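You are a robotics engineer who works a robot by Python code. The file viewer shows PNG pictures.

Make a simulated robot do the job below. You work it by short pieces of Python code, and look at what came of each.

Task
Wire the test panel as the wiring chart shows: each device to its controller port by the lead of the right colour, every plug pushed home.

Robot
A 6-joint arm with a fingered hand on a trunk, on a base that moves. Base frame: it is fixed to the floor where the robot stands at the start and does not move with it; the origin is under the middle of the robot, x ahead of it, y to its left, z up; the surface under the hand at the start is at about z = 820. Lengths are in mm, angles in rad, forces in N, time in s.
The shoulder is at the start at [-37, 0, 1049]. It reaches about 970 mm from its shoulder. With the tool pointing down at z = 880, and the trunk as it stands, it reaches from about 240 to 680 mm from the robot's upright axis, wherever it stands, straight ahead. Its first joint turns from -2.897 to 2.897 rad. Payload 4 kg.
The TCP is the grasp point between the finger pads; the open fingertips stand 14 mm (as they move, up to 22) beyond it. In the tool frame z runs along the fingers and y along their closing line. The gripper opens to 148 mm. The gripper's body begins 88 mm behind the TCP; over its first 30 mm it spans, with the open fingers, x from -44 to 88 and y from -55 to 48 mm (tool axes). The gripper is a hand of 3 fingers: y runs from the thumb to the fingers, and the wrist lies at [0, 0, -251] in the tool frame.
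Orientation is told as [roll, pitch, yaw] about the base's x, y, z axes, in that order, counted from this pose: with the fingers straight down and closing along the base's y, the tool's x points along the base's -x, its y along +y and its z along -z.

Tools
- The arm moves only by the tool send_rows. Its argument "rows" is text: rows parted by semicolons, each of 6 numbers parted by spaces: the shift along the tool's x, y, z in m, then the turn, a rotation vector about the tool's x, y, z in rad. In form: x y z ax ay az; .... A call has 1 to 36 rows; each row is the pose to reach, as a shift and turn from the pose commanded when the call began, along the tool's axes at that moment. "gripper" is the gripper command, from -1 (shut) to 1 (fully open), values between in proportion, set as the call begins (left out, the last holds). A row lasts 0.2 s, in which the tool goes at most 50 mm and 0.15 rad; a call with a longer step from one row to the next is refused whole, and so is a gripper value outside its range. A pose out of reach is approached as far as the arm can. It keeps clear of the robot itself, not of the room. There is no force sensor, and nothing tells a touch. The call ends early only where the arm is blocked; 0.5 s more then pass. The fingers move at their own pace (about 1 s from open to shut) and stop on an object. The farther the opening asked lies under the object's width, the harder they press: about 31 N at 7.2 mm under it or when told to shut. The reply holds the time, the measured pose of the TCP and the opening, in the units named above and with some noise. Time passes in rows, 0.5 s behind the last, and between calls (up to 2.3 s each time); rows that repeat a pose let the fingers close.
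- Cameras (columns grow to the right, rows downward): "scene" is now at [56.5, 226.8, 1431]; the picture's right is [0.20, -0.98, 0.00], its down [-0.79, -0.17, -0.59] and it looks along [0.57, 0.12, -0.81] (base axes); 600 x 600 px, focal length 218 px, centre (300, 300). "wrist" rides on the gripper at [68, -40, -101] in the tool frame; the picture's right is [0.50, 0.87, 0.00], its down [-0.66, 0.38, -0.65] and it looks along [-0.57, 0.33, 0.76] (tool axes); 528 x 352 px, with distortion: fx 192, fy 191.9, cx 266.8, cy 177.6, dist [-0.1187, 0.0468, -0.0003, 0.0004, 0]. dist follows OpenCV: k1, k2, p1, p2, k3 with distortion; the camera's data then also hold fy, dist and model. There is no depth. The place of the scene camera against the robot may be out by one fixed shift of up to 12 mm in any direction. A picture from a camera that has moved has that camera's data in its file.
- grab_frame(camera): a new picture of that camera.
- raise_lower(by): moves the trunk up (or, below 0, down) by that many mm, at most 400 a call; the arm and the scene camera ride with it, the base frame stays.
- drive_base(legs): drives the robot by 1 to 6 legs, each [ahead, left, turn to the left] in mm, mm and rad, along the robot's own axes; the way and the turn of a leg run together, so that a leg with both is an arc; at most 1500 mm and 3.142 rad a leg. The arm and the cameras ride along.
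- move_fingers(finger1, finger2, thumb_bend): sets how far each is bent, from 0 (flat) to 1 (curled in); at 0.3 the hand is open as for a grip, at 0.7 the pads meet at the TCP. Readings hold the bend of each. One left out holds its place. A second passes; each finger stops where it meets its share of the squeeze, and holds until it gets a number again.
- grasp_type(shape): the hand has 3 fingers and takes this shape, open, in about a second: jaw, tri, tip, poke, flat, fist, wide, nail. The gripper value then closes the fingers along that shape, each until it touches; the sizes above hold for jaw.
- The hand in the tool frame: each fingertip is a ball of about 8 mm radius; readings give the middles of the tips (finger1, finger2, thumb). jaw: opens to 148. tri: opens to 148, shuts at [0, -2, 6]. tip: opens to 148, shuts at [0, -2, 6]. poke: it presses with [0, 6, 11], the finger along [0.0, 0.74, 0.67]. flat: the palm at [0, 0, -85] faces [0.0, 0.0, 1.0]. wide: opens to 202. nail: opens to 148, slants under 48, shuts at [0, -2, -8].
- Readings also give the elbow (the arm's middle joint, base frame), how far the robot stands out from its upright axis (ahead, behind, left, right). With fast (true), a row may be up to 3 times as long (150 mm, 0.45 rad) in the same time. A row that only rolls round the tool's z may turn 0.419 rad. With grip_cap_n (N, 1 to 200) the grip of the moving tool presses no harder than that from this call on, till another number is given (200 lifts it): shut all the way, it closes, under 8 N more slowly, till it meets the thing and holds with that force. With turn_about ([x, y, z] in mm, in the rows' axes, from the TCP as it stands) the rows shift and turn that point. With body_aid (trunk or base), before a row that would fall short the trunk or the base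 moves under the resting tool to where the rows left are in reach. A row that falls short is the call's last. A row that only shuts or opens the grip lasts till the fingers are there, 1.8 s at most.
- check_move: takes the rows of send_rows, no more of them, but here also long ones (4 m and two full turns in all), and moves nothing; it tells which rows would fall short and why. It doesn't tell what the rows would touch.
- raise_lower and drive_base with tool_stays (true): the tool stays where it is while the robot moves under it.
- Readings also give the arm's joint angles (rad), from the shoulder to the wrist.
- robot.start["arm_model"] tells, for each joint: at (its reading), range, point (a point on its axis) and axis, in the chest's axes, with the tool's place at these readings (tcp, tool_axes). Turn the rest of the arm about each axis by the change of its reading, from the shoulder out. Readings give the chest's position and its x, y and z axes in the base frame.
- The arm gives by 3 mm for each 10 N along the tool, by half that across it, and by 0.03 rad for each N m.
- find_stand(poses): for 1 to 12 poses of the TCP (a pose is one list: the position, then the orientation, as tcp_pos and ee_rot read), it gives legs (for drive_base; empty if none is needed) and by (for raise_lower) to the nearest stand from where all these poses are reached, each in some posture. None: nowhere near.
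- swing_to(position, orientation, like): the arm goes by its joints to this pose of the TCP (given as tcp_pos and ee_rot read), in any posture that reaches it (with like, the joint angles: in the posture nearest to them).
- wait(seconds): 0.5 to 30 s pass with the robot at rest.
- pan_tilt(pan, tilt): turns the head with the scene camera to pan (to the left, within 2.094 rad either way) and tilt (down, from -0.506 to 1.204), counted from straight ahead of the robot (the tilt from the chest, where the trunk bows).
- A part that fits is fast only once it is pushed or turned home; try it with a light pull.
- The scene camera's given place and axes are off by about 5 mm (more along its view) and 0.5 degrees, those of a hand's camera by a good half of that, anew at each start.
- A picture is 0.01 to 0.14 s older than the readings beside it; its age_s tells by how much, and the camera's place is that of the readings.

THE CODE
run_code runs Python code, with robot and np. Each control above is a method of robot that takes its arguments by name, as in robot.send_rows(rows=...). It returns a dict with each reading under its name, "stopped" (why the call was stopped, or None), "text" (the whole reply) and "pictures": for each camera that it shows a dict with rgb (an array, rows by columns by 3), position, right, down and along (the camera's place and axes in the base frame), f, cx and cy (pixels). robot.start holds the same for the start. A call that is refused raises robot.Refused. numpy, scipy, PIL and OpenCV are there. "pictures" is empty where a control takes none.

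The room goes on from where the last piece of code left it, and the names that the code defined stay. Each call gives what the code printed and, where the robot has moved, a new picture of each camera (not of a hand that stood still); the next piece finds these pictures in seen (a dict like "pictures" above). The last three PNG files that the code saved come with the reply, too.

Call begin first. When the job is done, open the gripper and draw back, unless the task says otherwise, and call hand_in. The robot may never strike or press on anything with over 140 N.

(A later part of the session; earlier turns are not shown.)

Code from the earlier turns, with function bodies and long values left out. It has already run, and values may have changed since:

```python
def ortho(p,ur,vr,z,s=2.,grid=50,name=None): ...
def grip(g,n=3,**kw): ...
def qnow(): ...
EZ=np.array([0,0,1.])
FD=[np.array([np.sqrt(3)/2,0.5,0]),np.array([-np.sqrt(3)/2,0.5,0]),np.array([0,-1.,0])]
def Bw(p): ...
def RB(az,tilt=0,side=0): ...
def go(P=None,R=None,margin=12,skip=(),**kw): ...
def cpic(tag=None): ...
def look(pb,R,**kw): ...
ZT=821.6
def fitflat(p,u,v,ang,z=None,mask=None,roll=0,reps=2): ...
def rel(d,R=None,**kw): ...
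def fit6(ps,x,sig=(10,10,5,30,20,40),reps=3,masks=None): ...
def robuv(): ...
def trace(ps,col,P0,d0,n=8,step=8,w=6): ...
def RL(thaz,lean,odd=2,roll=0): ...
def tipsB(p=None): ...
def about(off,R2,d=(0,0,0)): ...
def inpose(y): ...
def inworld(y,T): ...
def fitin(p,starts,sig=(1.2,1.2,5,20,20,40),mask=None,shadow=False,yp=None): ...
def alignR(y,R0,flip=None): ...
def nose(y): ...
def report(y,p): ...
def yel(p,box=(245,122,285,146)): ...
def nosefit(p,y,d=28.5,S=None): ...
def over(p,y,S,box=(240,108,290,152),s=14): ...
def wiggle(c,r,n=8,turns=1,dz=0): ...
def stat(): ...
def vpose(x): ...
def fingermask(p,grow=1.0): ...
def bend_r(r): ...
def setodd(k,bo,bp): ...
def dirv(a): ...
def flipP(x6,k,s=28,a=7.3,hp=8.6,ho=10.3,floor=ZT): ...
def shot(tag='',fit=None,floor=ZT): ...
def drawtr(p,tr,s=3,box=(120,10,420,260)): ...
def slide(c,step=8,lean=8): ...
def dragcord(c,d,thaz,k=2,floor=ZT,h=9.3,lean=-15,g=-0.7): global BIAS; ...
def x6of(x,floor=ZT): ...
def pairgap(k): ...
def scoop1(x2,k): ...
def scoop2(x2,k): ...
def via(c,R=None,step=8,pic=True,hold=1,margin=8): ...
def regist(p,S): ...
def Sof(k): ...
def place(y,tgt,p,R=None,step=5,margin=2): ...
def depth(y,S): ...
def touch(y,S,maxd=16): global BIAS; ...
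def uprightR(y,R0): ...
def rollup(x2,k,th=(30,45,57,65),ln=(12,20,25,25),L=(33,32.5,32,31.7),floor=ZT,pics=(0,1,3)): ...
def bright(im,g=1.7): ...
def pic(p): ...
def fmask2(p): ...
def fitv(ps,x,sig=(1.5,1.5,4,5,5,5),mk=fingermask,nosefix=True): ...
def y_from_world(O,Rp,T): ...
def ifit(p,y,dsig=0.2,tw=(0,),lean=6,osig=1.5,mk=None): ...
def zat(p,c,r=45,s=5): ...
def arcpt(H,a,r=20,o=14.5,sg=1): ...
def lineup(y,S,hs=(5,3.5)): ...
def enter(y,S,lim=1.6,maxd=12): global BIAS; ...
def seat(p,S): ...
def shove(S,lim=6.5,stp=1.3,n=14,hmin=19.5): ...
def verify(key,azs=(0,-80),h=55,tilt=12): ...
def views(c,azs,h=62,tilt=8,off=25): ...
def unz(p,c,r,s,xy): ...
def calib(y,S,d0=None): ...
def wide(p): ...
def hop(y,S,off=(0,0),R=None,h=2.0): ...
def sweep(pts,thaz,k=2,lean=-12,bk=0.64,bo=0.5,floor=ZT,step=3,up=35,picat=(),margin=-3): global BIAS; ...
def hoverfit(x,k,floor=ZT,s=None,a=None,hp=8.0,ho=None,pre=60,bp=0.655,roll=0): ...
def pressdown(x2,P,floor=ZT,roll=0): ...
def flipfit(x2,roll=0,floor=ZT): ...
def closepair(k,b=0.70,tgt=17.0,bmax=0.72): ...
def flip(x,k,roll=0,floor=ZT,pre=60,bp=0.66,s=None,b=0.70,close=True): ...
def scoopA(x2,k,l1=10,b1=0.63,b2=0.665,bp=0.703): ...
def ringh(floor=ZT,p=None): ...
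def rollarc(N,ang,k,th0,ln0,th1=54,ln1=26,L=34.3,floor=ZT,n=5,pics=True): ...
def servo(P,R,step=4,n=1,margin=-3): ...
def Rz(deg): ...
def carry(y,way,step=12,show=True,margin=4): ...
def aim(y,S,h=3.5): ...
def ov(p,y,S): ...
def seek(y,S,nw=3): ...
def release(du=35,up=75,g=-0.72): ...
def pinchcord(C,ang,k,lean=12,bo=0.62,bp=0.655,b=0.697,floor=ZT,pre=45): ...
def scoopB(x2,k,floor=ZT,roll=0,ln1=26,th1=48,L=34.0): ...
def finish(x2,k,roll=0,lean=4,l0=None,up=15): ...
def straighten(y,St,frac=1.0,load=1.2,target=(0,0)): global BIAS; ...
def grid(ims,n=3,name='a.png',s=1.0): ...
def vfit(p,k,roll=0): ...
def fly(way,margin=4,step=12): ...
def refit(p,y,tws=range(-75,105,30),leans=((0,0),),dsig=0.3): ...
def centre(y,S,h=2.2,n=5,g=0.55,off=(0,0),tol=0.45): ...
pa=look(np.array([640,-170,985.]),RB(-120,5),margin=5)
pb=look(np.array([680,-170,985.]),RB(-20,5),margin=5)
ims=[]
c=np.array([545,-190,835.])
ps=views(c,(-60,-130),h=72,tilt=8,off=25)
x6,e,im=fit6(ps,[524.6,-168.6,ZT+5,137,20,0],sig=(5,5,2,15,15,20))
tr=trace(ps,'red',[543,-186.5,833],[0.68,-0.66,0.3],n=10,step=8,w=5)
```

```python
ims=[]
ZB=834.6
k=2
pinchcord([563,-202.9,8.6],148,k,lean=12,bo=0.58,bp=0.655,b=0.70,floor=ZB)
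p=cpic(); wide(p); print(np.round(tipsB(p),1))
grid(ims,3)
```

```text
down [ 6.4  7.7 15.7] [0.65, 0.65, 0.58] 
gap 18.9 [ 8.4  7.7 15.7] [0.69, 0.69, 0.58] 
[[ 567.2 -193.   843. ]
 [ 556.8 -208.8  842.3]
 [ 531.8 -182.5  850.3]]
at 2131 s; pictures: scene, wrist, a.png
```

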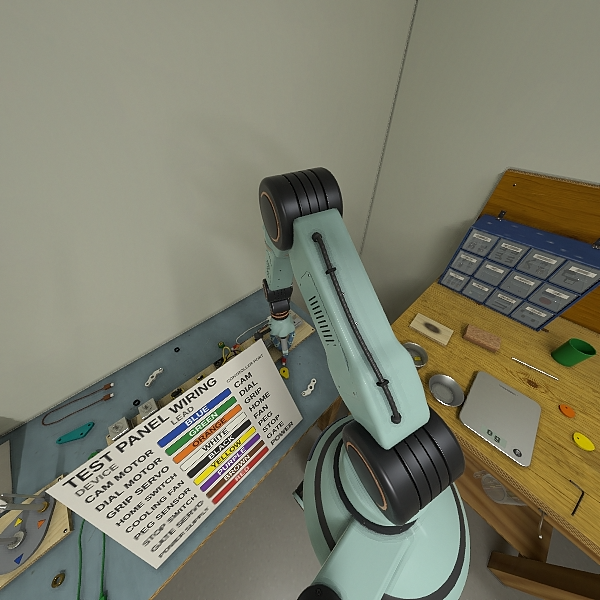

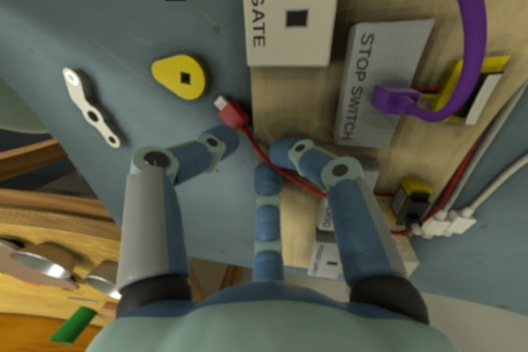

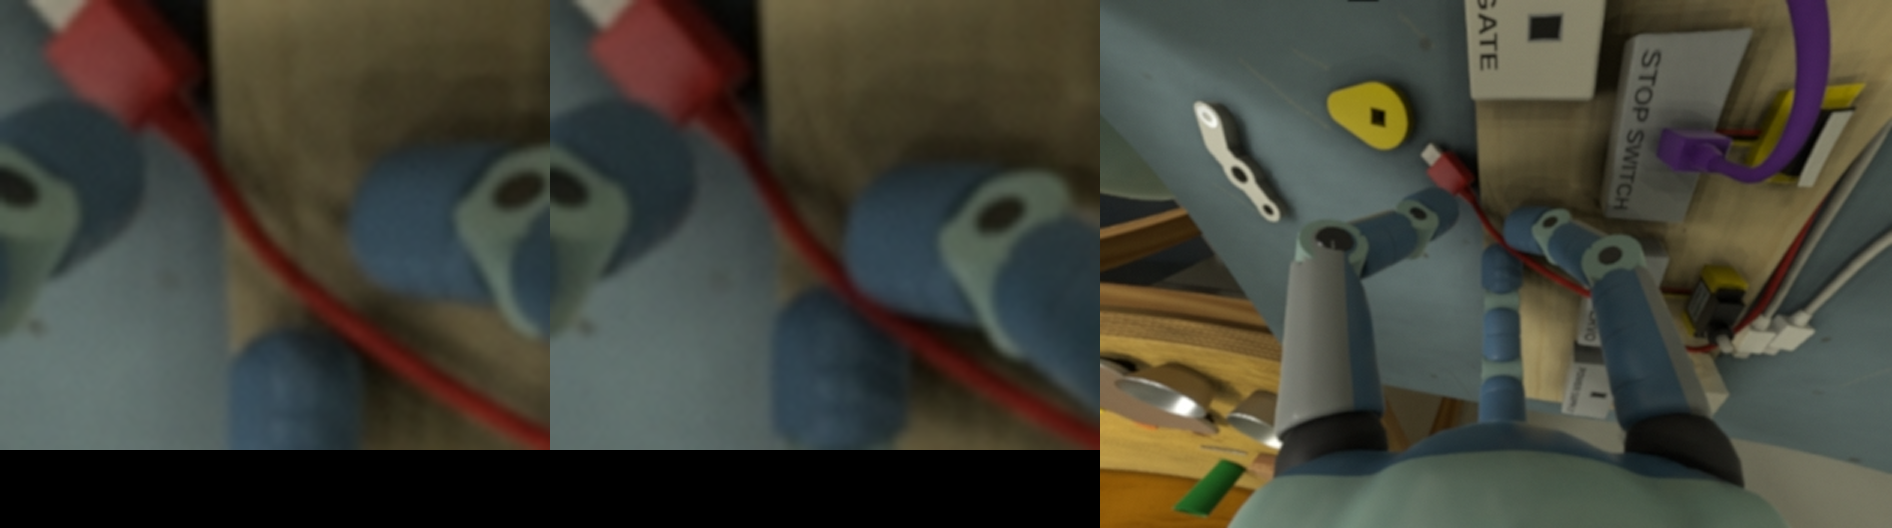

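```python
ims=[]
rel([0,0,1.0],hold=1,show=False); b=closepair(k,0.707,tgt=17.2); shot('gap %s'%pairgap(k),floor=ZB); print(np.round(tipsB(cpic()),1))
grid(ims,3)
```

```text
pair 0.714 15.4
gap 15.4 [ 9.4  9.9 17.1] [0.7, 0.7, 0.58] 
[[ 565.7 -194.6  844. ]
 [ 557.9 -207.9  844.5]
 [ 531.9 -184.   851.7]]
at 2133 s; pictures: scene, wrist, a.png
```

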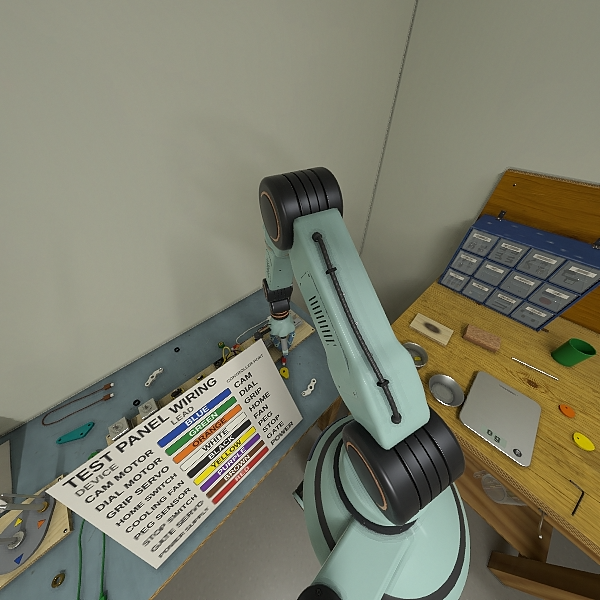

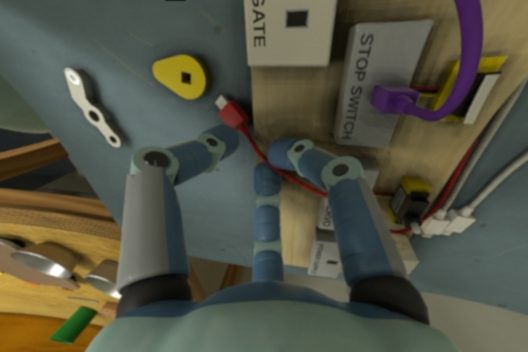

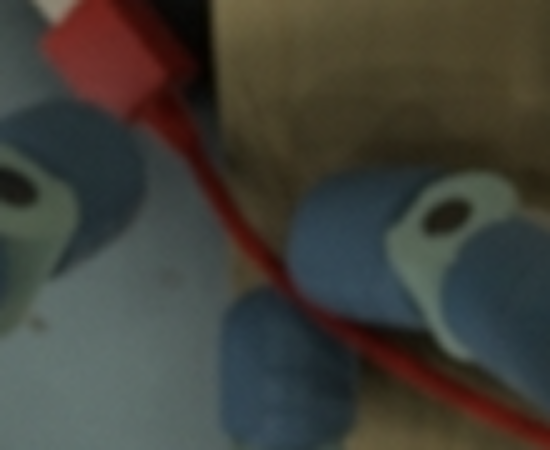

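```python
ims=[]
def pairto(c,ang,k,lean,step=2,hold=1,margin=-3):
    m=-FD[k]*4.7+EZ*6; R=RL(ang,lean,k); p=cpic(); T=tipsB(p); cur_=np.delete(T,k,0).mean(0)
    go(*about(m,R,Bw(np.array(c,float)-cur_)),step=step,astep=0.05,hold=hold,show=False,margin=margin)
setodd(k,0.56,0.706)
for c,a,l in [((553,-195,844.5),143,17),((546,-189,846),139,22)]:
    pairto(c,a,k,l); p=shot('gap %s'%pairgap(k)); print(np.round(tipsB(p),1))
wide(p)
grid(ims,3)
```

```text
gap 17.2 [23.5 22.9 34.3] [0.69, 0.69, 0.56] 
[[ 558.  -187.8  845.1]
 [ 547.7 -201.6  844.5]
 [ 524.1 -173.1  855.9]]
gap 17.2 [24.3 23.7 38.1] [0.69, 0.69, 0.56] 
[[ 552.3 -181.6  845.9]
 [ 541.1 -194.6  845.3]
 [ 520.4 -165.2  859.7]]
at 2137 s; pictures: scene, wrist, a.png
```

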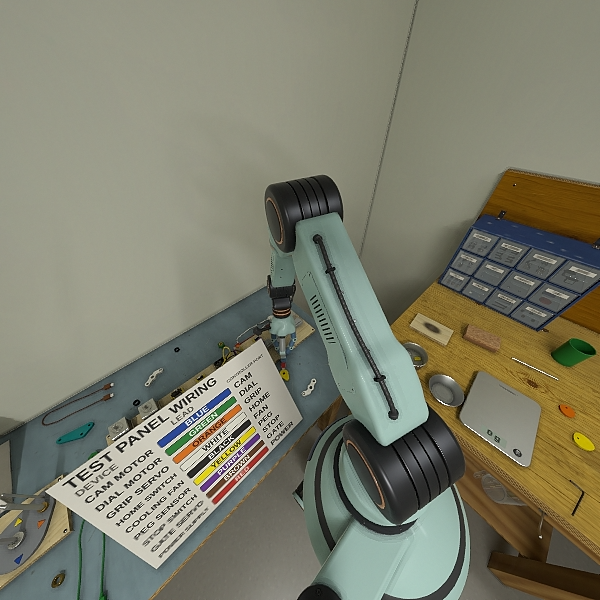

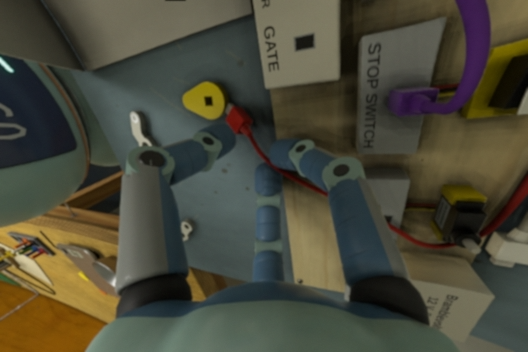

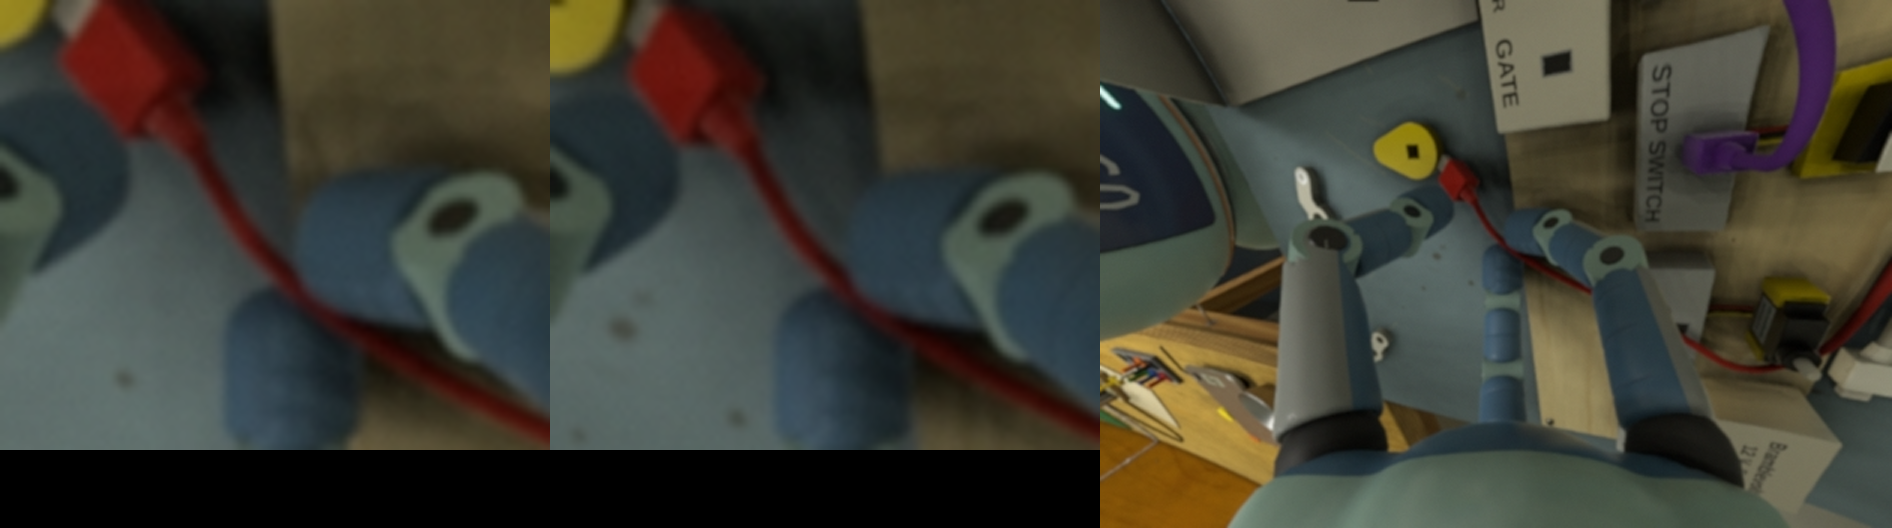

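```python
ims=[]
for c,a,l in [((550,-203,849),139,18),((542,-232,849),145,14),((530,-250,847),150,12),((517,-250,840),152,12)]:
    pairto(c,a,k,l,step=4); p=cpic(); wide(p); print(np.round(tipsB(p).mean(0),1),pairgap(k),np.round(qnow(),2))
grid(ims,2)
```

```text
[ 539.6 -194.9  852.4] 17.2 [0.3 0.8 0.  1.9 0.2 0.7 0.2]
[ 533.4 -225.   852.6] 17.2 [0.4 0.7 0.  1.9 0.1 0.7 0.1]
[ 519.5 -244.7  849.6] 17.2 [0.4 0.7 0.  2.  0.1 0.6 0. ]
[ 505.9 -244.9  842. ] 17.1 [0.4 0.7 0.  2.  0.1 0.6 0. ]
at 2143 s; pictures: scene, wrist, a.png
```

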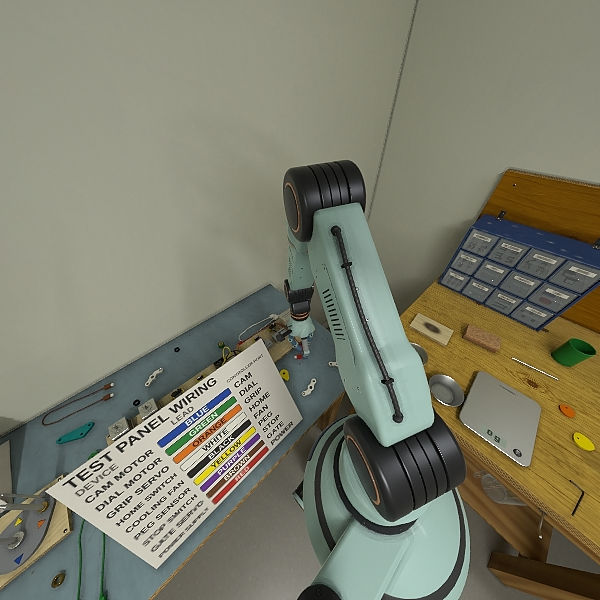

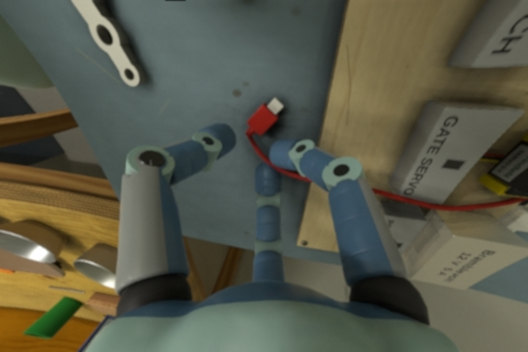

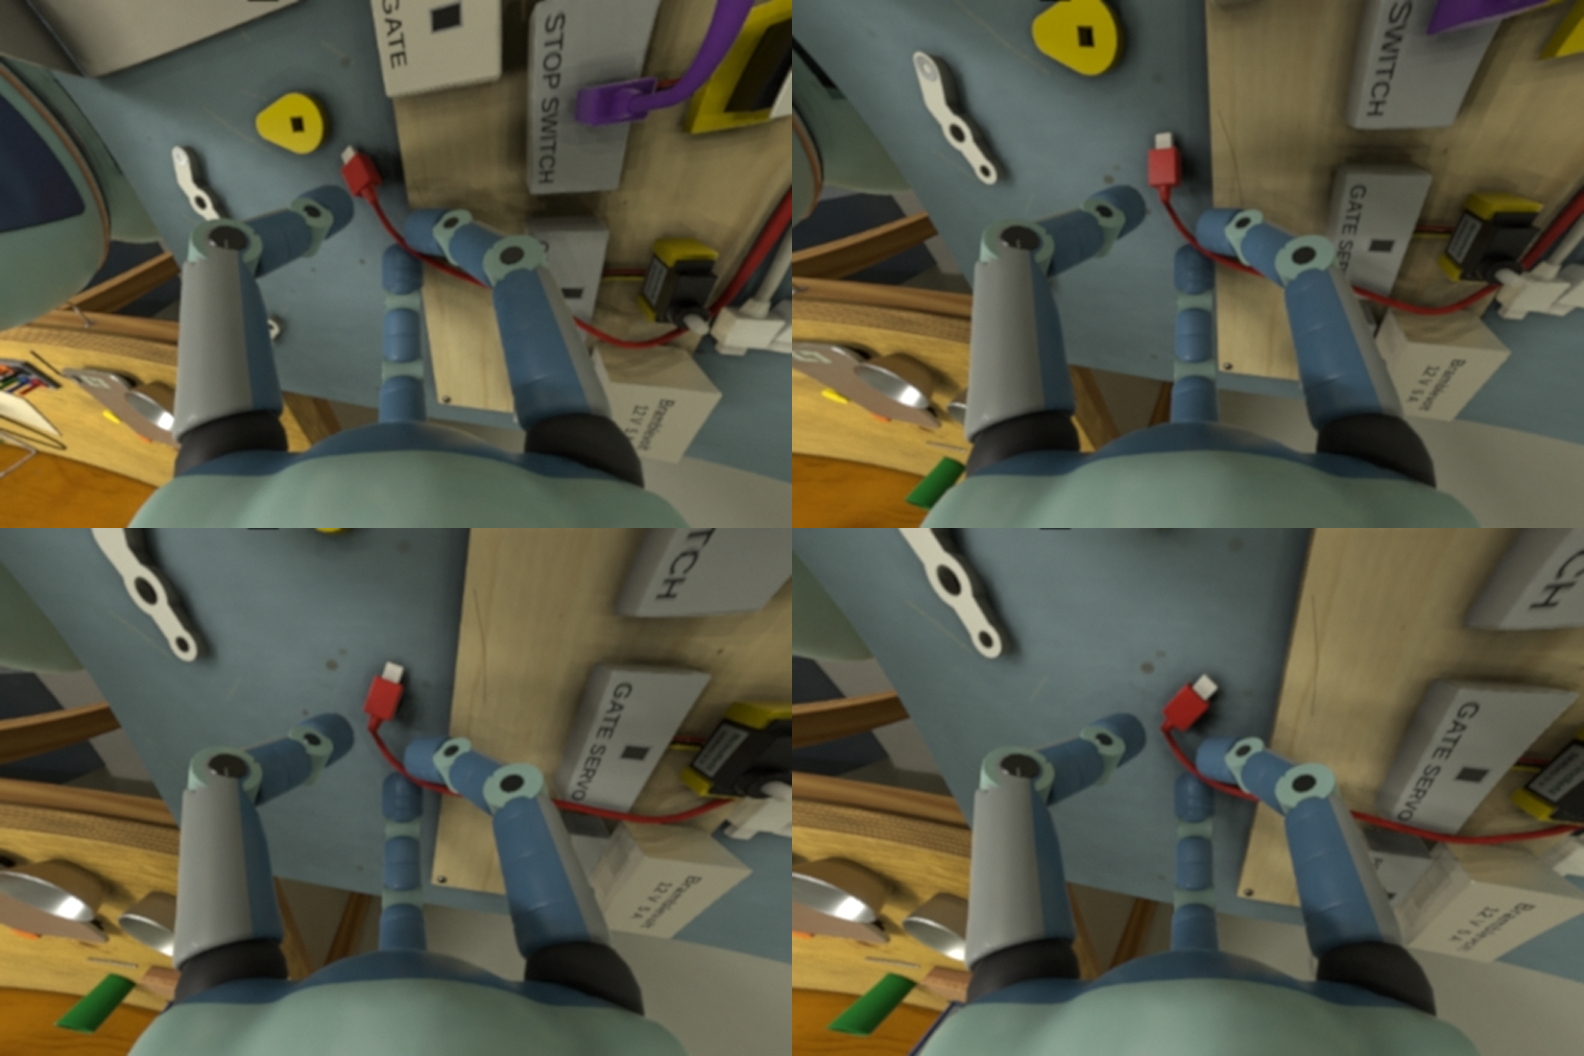

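```python
ims=[]
pairto((512,-250,833),152,k,12,step=3); setodd(k,0.56,0.64); rel([0,0,25],step=6,show=False)
c=np.array([505,-225,826.]); grip(-0.7,2,grip_cap_n=200)
ps=views(c,(-90,),h=72,tilt=8,off=25)
ims.append(bright(ortho(ps[0],(440,600),(-310,-150),826,s=5,grid=20),1.3)); wide(ps[0])
grid(ims,2)
```

```text
at 2149 s; pictures: scene, wrist, a.png
```

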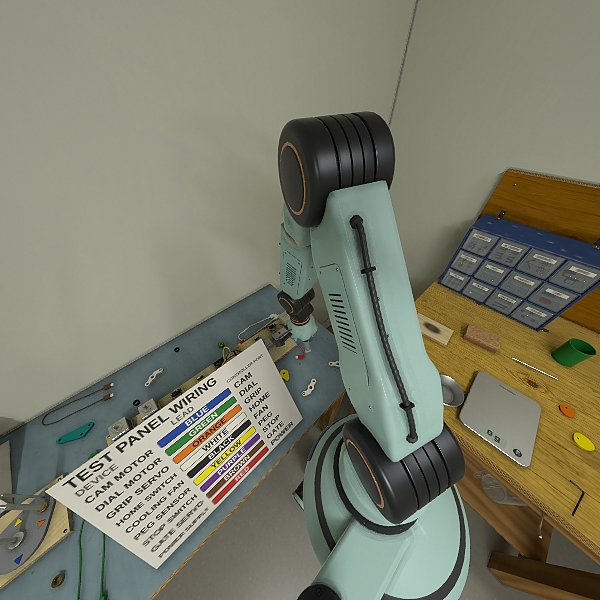

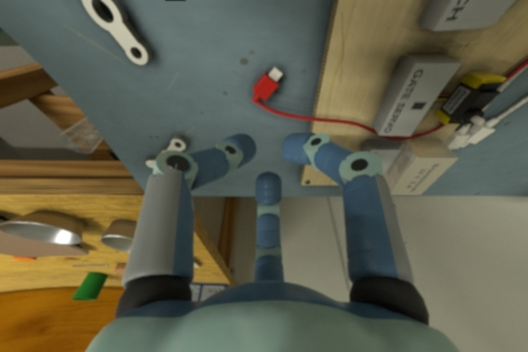

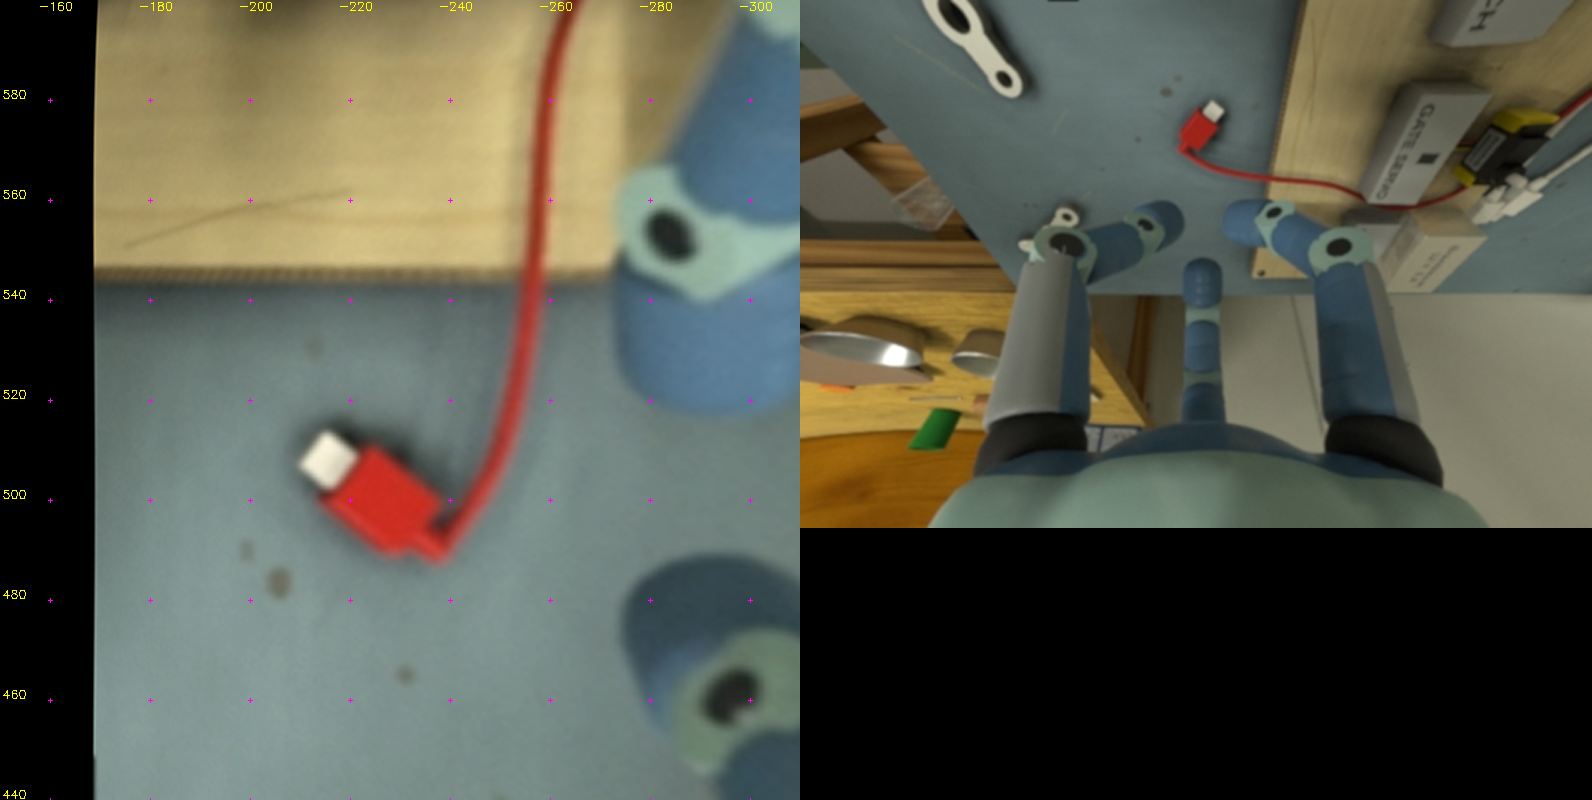

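```python
ims=[]
H=np.array([488.5,-238.])
def arcp(H,a,r=21,o=15,sg=1,h=8.6):
    d=dirv(a)[:2]; n=np.array([d[1],-d[0]])*sg
    return [*(H+d*r+n*o),h]
pts=[arcp(H,48,o=17)]+[arcp(H,a,r=20) for a in (60,75,90,105,120,135,147)]
print(np.round(pts,1))
sweep(pts,20,k=0,picat=(3,5,7))
grip(-0.7,2,grip_cap_n=200)
c=np.array([480,-230,826.]); ps=views(c,(-90,),h=72,tilt=8,off=25)
ims.append(bright(ortho(ps[0],(430,550),(-290,-170),826,s=5,grid=20),1.3))
grid(ims,3)
```

```text
[[ 515.2 -233.8    8.6]
 [ 511.5 -228.2    8.6]
 [ 508.2 -222.6    8.6]
 [ 503.5 -218.     8.6]
 [ 497.8 -214.8    8.6]
 [ 491.5 -213.2    8.6]
 [ 485.  -213.3    8.6]
 [ 479.9 -214.5    8.6]]
tip [ 515.6 -235.1    8.7]
tip [ 504.8 -218.     8.5]
tip [ 492.4 -213.8    9.4]
tip [ 479.3 -213.9    9.2]
at 2162 s; pictures: scene, wrist, a.png
```

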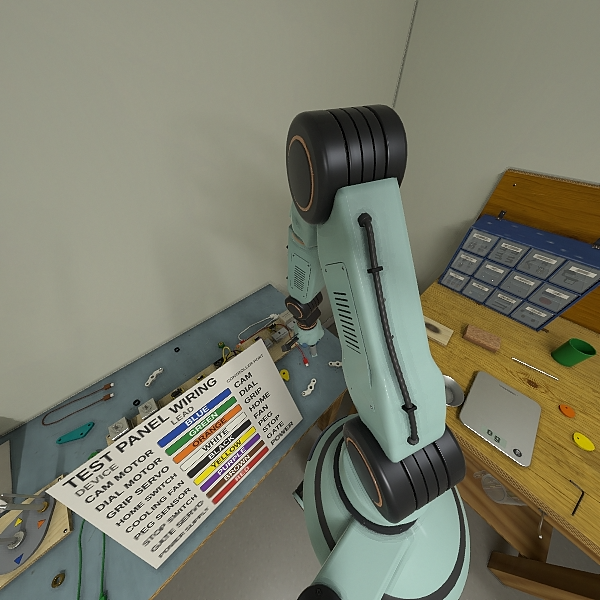

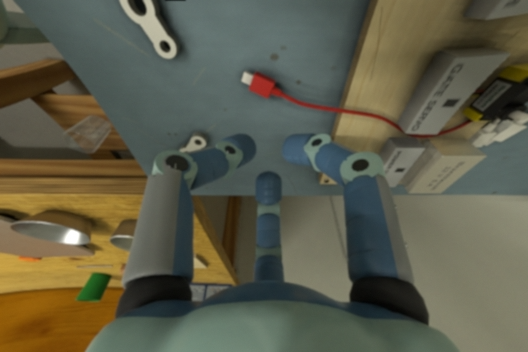

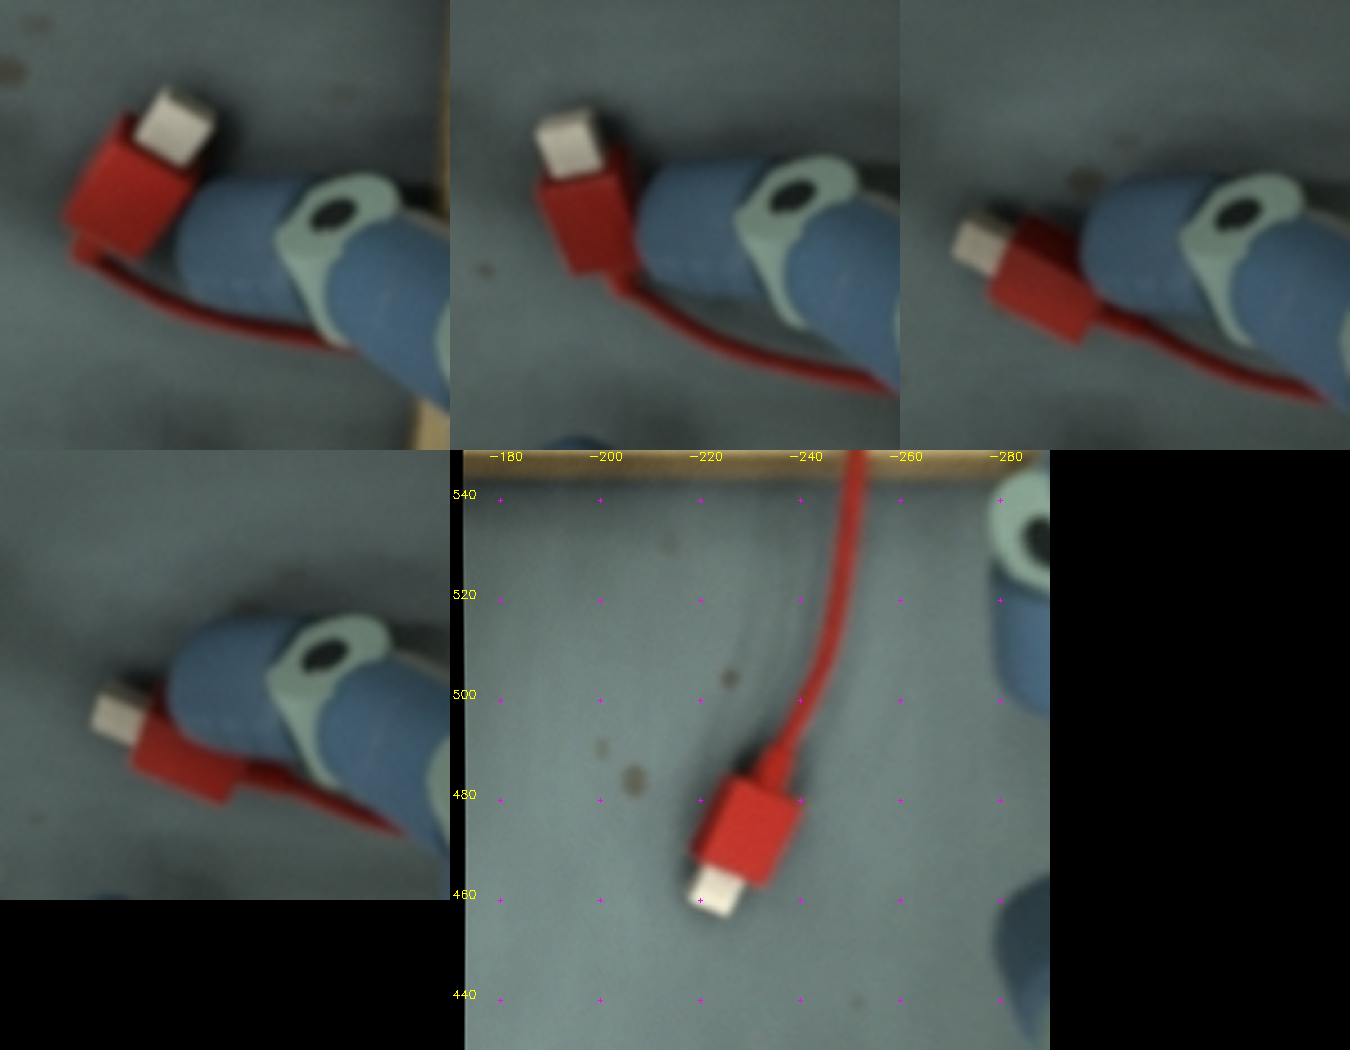

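```python
ims=[]
x,e,im=fitflat(ps[0],467,-225,155,z=ZT+4.3,mask=fingermask(ps[0]),reps=3); print(x,e)
k=2
x2=flip(x,k,b=0.70,s=26,pre=50)
grid(ims,3)
```

```text
[ 465.6 -224.4  154. ] 5.899268767870449
fit [ 465.2 -223.6  152.5] 6.6
resid [-0.5  0.2 -6.5]
down [ 8.9  9.  10.3] [0.66, 0.66, 0.58] 
pair gap 18.2 [ 7.7  8.1 12.1] [0.68, 0.68, 0.57]
at 2169 s; pictures: scene, wrist, a.png
```

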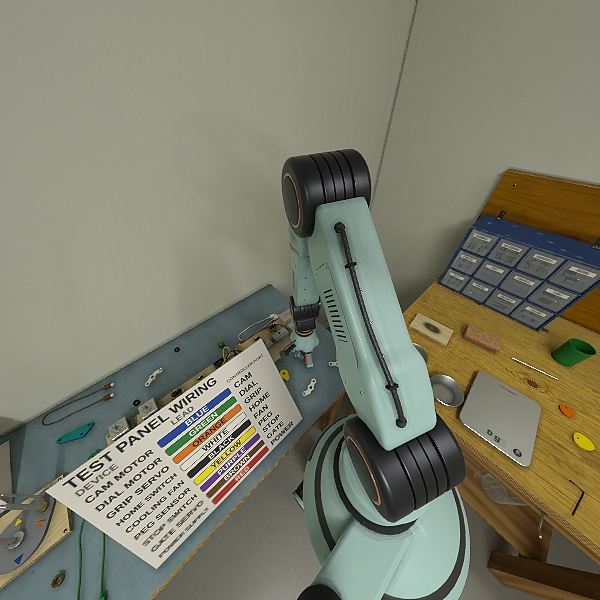

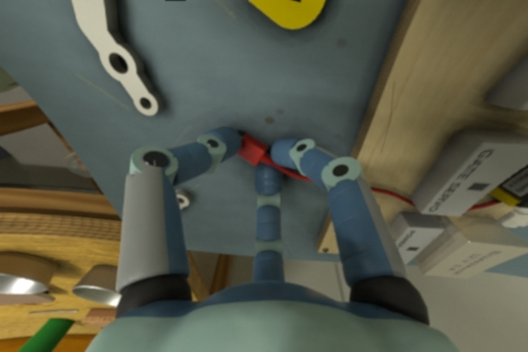

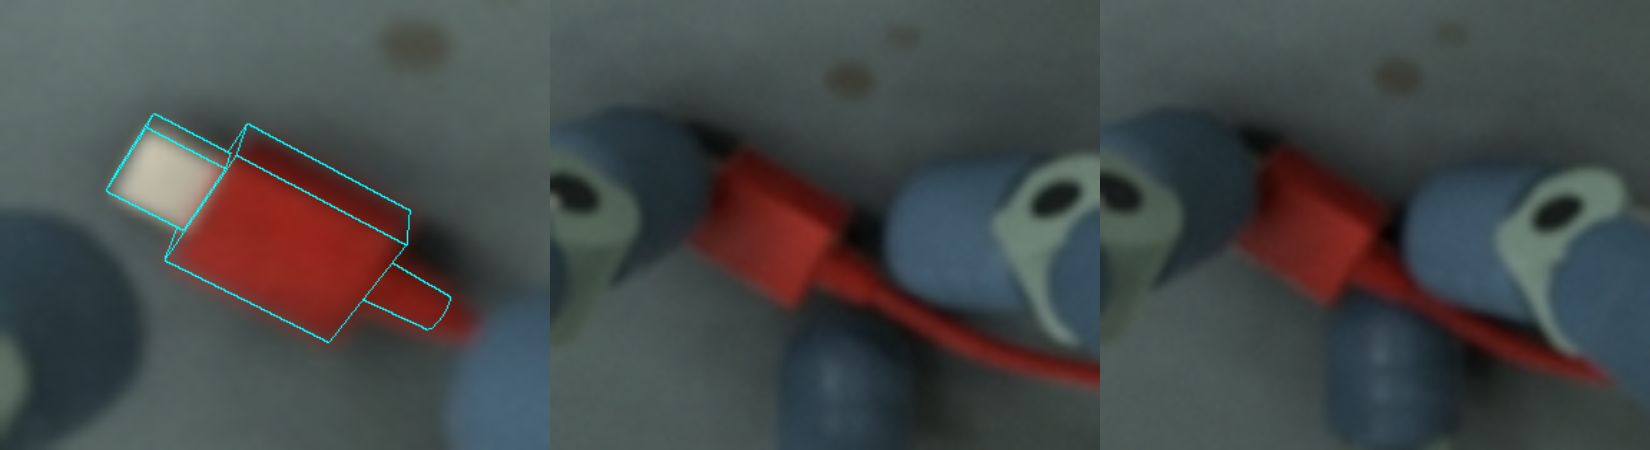

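```python
ims=[]
scoopA(x2,k,bp=0.70); dn=Bw(dirv(x2[2])); rel(dn*3+[0,0,4],step=2,show=False); setodd(k,0.684,None); shot('b')
y,p=finish(x2,k,lean=0)
grid(ims,4,s=0.85)
```

```text
pair 0.7 16.2
10 gap 16.2 [10.7 11.1 16.9] [0.69, 0.69, 0.58] 
a gap 16.2 [20.5 21.4 33.5] [0.69, 0.69, 0.62] 
a2 gap 16.8 [27.6 26.4 34. ] [0.69, 0.69, 0.67] 
b [32.  32.  40.1] [0.69, 0.69, 0.68] 
c [31.8 32.  38.2] [0.69, 0.69, 0.7] 
held [60.6 60.6 60.1] [0.69, 0.69, 0.69] 
(np.float64(3.3), [2.2, -4.2, 30.5, 91.5, -13.4, 29.0])
(np.float64(5.3), [1.3, 1.0, 27.2, -15.4, -16.3, 21.1])
(np.float64(5.6), [0.9, 0.8, 28.4, -15.9, -14.8, 21.3])
(np.float64(11.2), [0.5, 1.7, 27.7, -13.0, -20.3, 8.6])
(array([ 488.1, -190.6,  883.7]), 'lean u,v', array([18.9, 54.1]), 'yaw', np.float64(-22.2))
at 2184 s; pictures: scene, wrist, a.png
```

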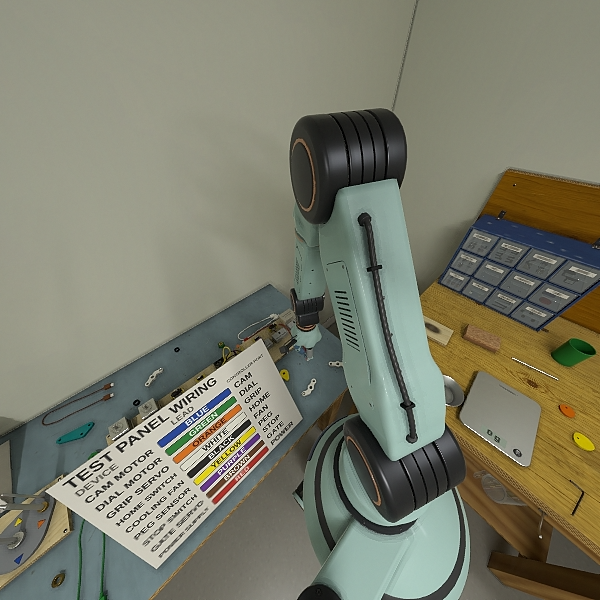

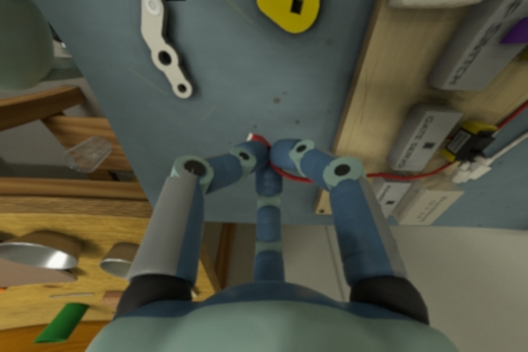

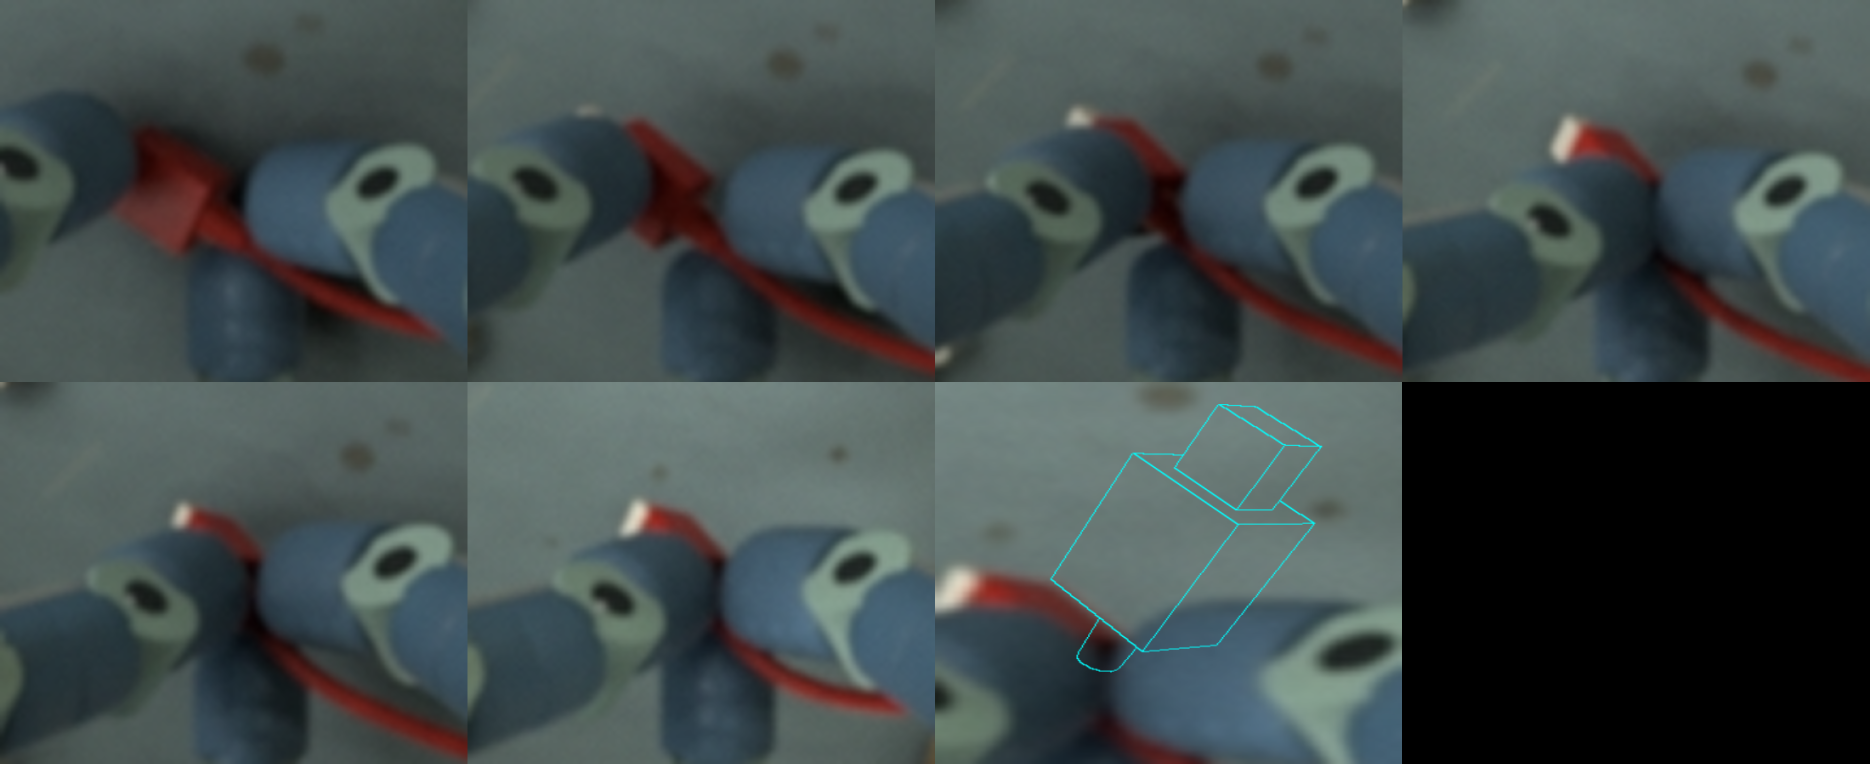

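```python
ims=[]
y=refit(p,[0,0,27,0,-28,0],tws=(-15,0,15),leans=((0,0),(0,-10),(-8,0)),dsig=1.5); pic(p)
grid(ims,3)
```

```text
(np.float64(6.5), [-0.1, 0.2, 26.5, -12.8, -25.1, -0.8])
(np.float64(6.5), [-0.2, 0.6, 27.0, -12.7, -25.4, -1.1])
(np.float64(6.5), [0.1, 0.3, 26.6, -13.2, -25.2, -0.9])
(np.float64(6.5), [0.0, 0.2, 26.1, -12.7, -25.4, -1.1])
(array([ 461.8, -230.9,  851.7]), 'lean u,v', array([-27.3,   0.2]), 'yaw', np.float64(66.1))
at 2184 s; pictures: a.png
```

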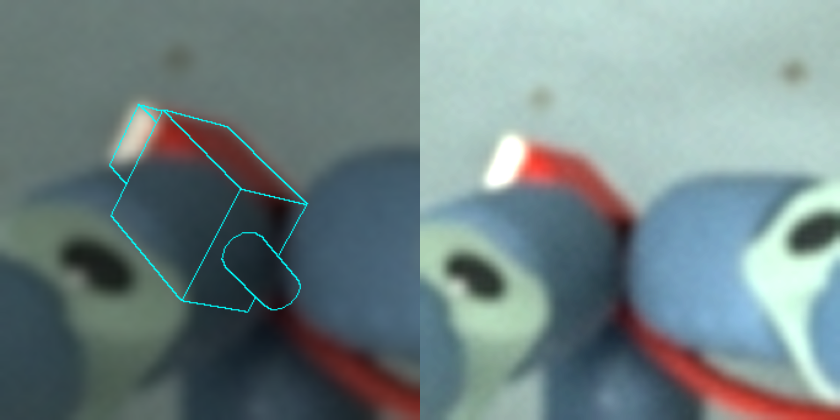

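```python
ims=[]
St=np.array([485.,-235,ZT])
y,p=calib(y,St)
y,p=straighten(y,St,target=(4,0))
grid(ims,4)
```

```text
fit [  0.2   0.4  26.5 -13.3 -24.8  -1.9] 6.0 [ 462.  -231.1  851.8] lean u,v [-27.3  -0.4] yaw 67.2
Traceback (most recent call last):
  File "code328", line 3, in <module>
    y,p=calib(y,St)
        ~~~~~^^^^^^
  File "code204", line 6, in calib
    p=place(y,S+[0,0,10],p,uprightR(y,CMD[1])); y,im=ifit(p,y); pic(p)
  File "code143", line 19, in place
    go(*about(nose(y),R,Bw(tgt-n)),step=step,astep=0.08,hold=3,show=False,margin=margin); return cpic()
    ~~^^^^^^^^^^^^^^^^^^^^^^^^^^^^^^^^^^^^^^^^^^^^^^^^^^^^^^^^^^^^^^^^^^^^^^^^^^^^^^^^^^
  File "code23", line 17, in go
    if not s['ok'] or s['clear'][0]<margin: raise RuntimeError('path check: %s'%s)
                                            ^^^^^^^^^^^^^^^^^^^^^^^^^^^^^^^^^^^^^^
RuntimeError: path check: {'ok': np.False_, 'why': '', 'q': array([ 0.6,  0.6,  0. ,  2.6,  2.6,  0.6, -2.7]), 'clear': (25.2, 'chart', 'cam'), 'jm': np.float64(-0.06), 'dq': np.float64(0.87)}
at 2184 s; pictures: none, as the robot has not moved
```

```python
ims=[]
p=fly([((505,-255,900),-70),((535,-285,905),-30),((560,-310,900),25)])
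y,im=ifit(p,y); pic(p); print(np.round(qnow(),2))
grid(ims,2)
```

```text
fit [  0.2   0.7  26.5 -12.5 -24.8  -3.1] 7.1 [ 564.6 -326.9  866.5] lean u,v [ 10.2 -24.8] yaw 0.7
[ 0.5  0.6  0.   2.   0.1  0.5 -2. ]
at 2191 s; pictures: scene, wrist, a.png
```

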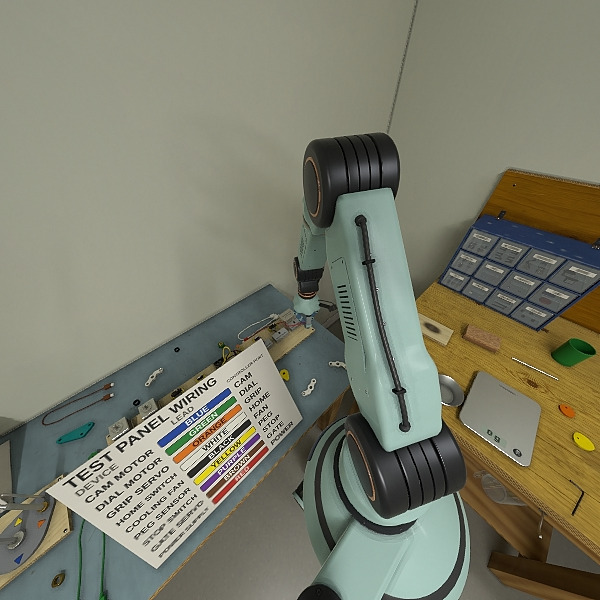

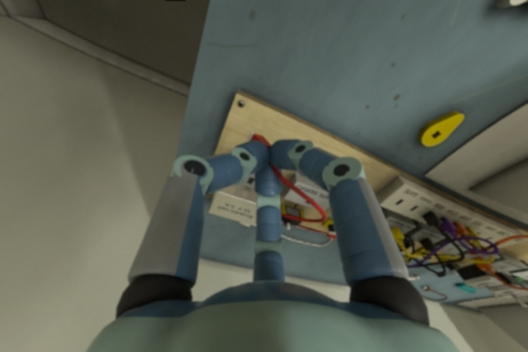

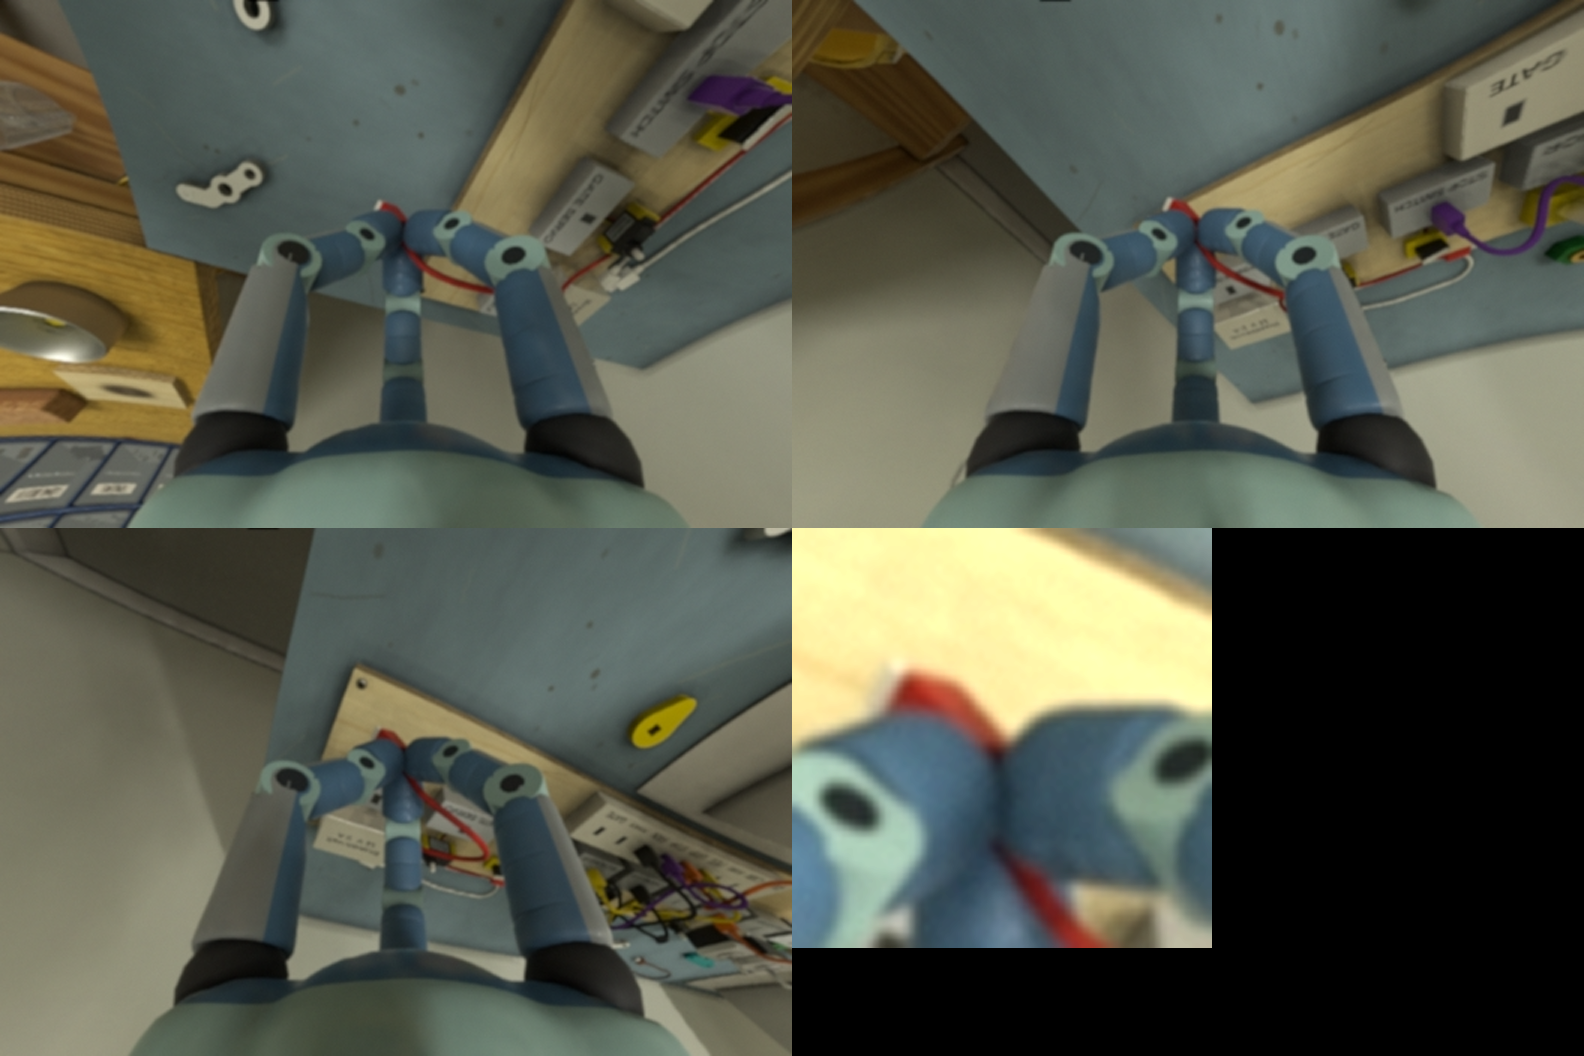

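```python
ims=[]
St=np.array([562.,-312,ZB])
y,p=calib(y,St)
y,p=straighten(y,St,target=(4,0))
grid(ims,4)
```

```text
fit [ -0.    0.6  26.5 -12.3 -24.5  -3. ] 7.0 [ 564.7 -326.9  866.4] lean u,v [ 10.  -24.5] yaw 0.5
fit [  0.2   0.9  26.5 -12.1 -25.9  -3.5] 6.6 [ 563.  -313.2  843.9] lean u,v [-0.  -1.6] yaw -1.1
fit [  0.2   0.9  26.5 -12.1 -25.9  -3.5] 7.4 [ 561.1 -309.1  840.9] lean u,v [-0.3  0. ] yaw -1.1
touch [(np.float64(4.4), np.float64(0.1)), (np.float64(2.4), np.float64(-0.3)), (np.float64(1.2), np.float64(0.1)), (np.float64(-0.5), np.float64(-0.0)), (np.float64(-1.6), np.float64(0.4)), (np.float64(-2.1), np.float64(1.5)), (np.float64(-2.7), np.float64(2.5))] d 24.1
fit [  0.9  -0.1  24.1 -12.7 -27.5  -1.5] 7.2 [ 559.6 -311.7  838.4] lean u,v [ 0.3 -1.8] yaw -3.1
fit [ 1.6 -1.4 24.1  1.4  1.7  1. ] 6.0 [ 560.8 -311.2  835.6] lean u,v [2.7 1.8] yaw -4.9
fit [  2.1  -2.4  24.1  -5.7 -12.   -0.7] 5.8 [ 563.5 -321.6  842.4] lean u,v [  8.7 -12.4] yaw -2.8
at 2204 s; pictures: scene, wrist, a.png
```

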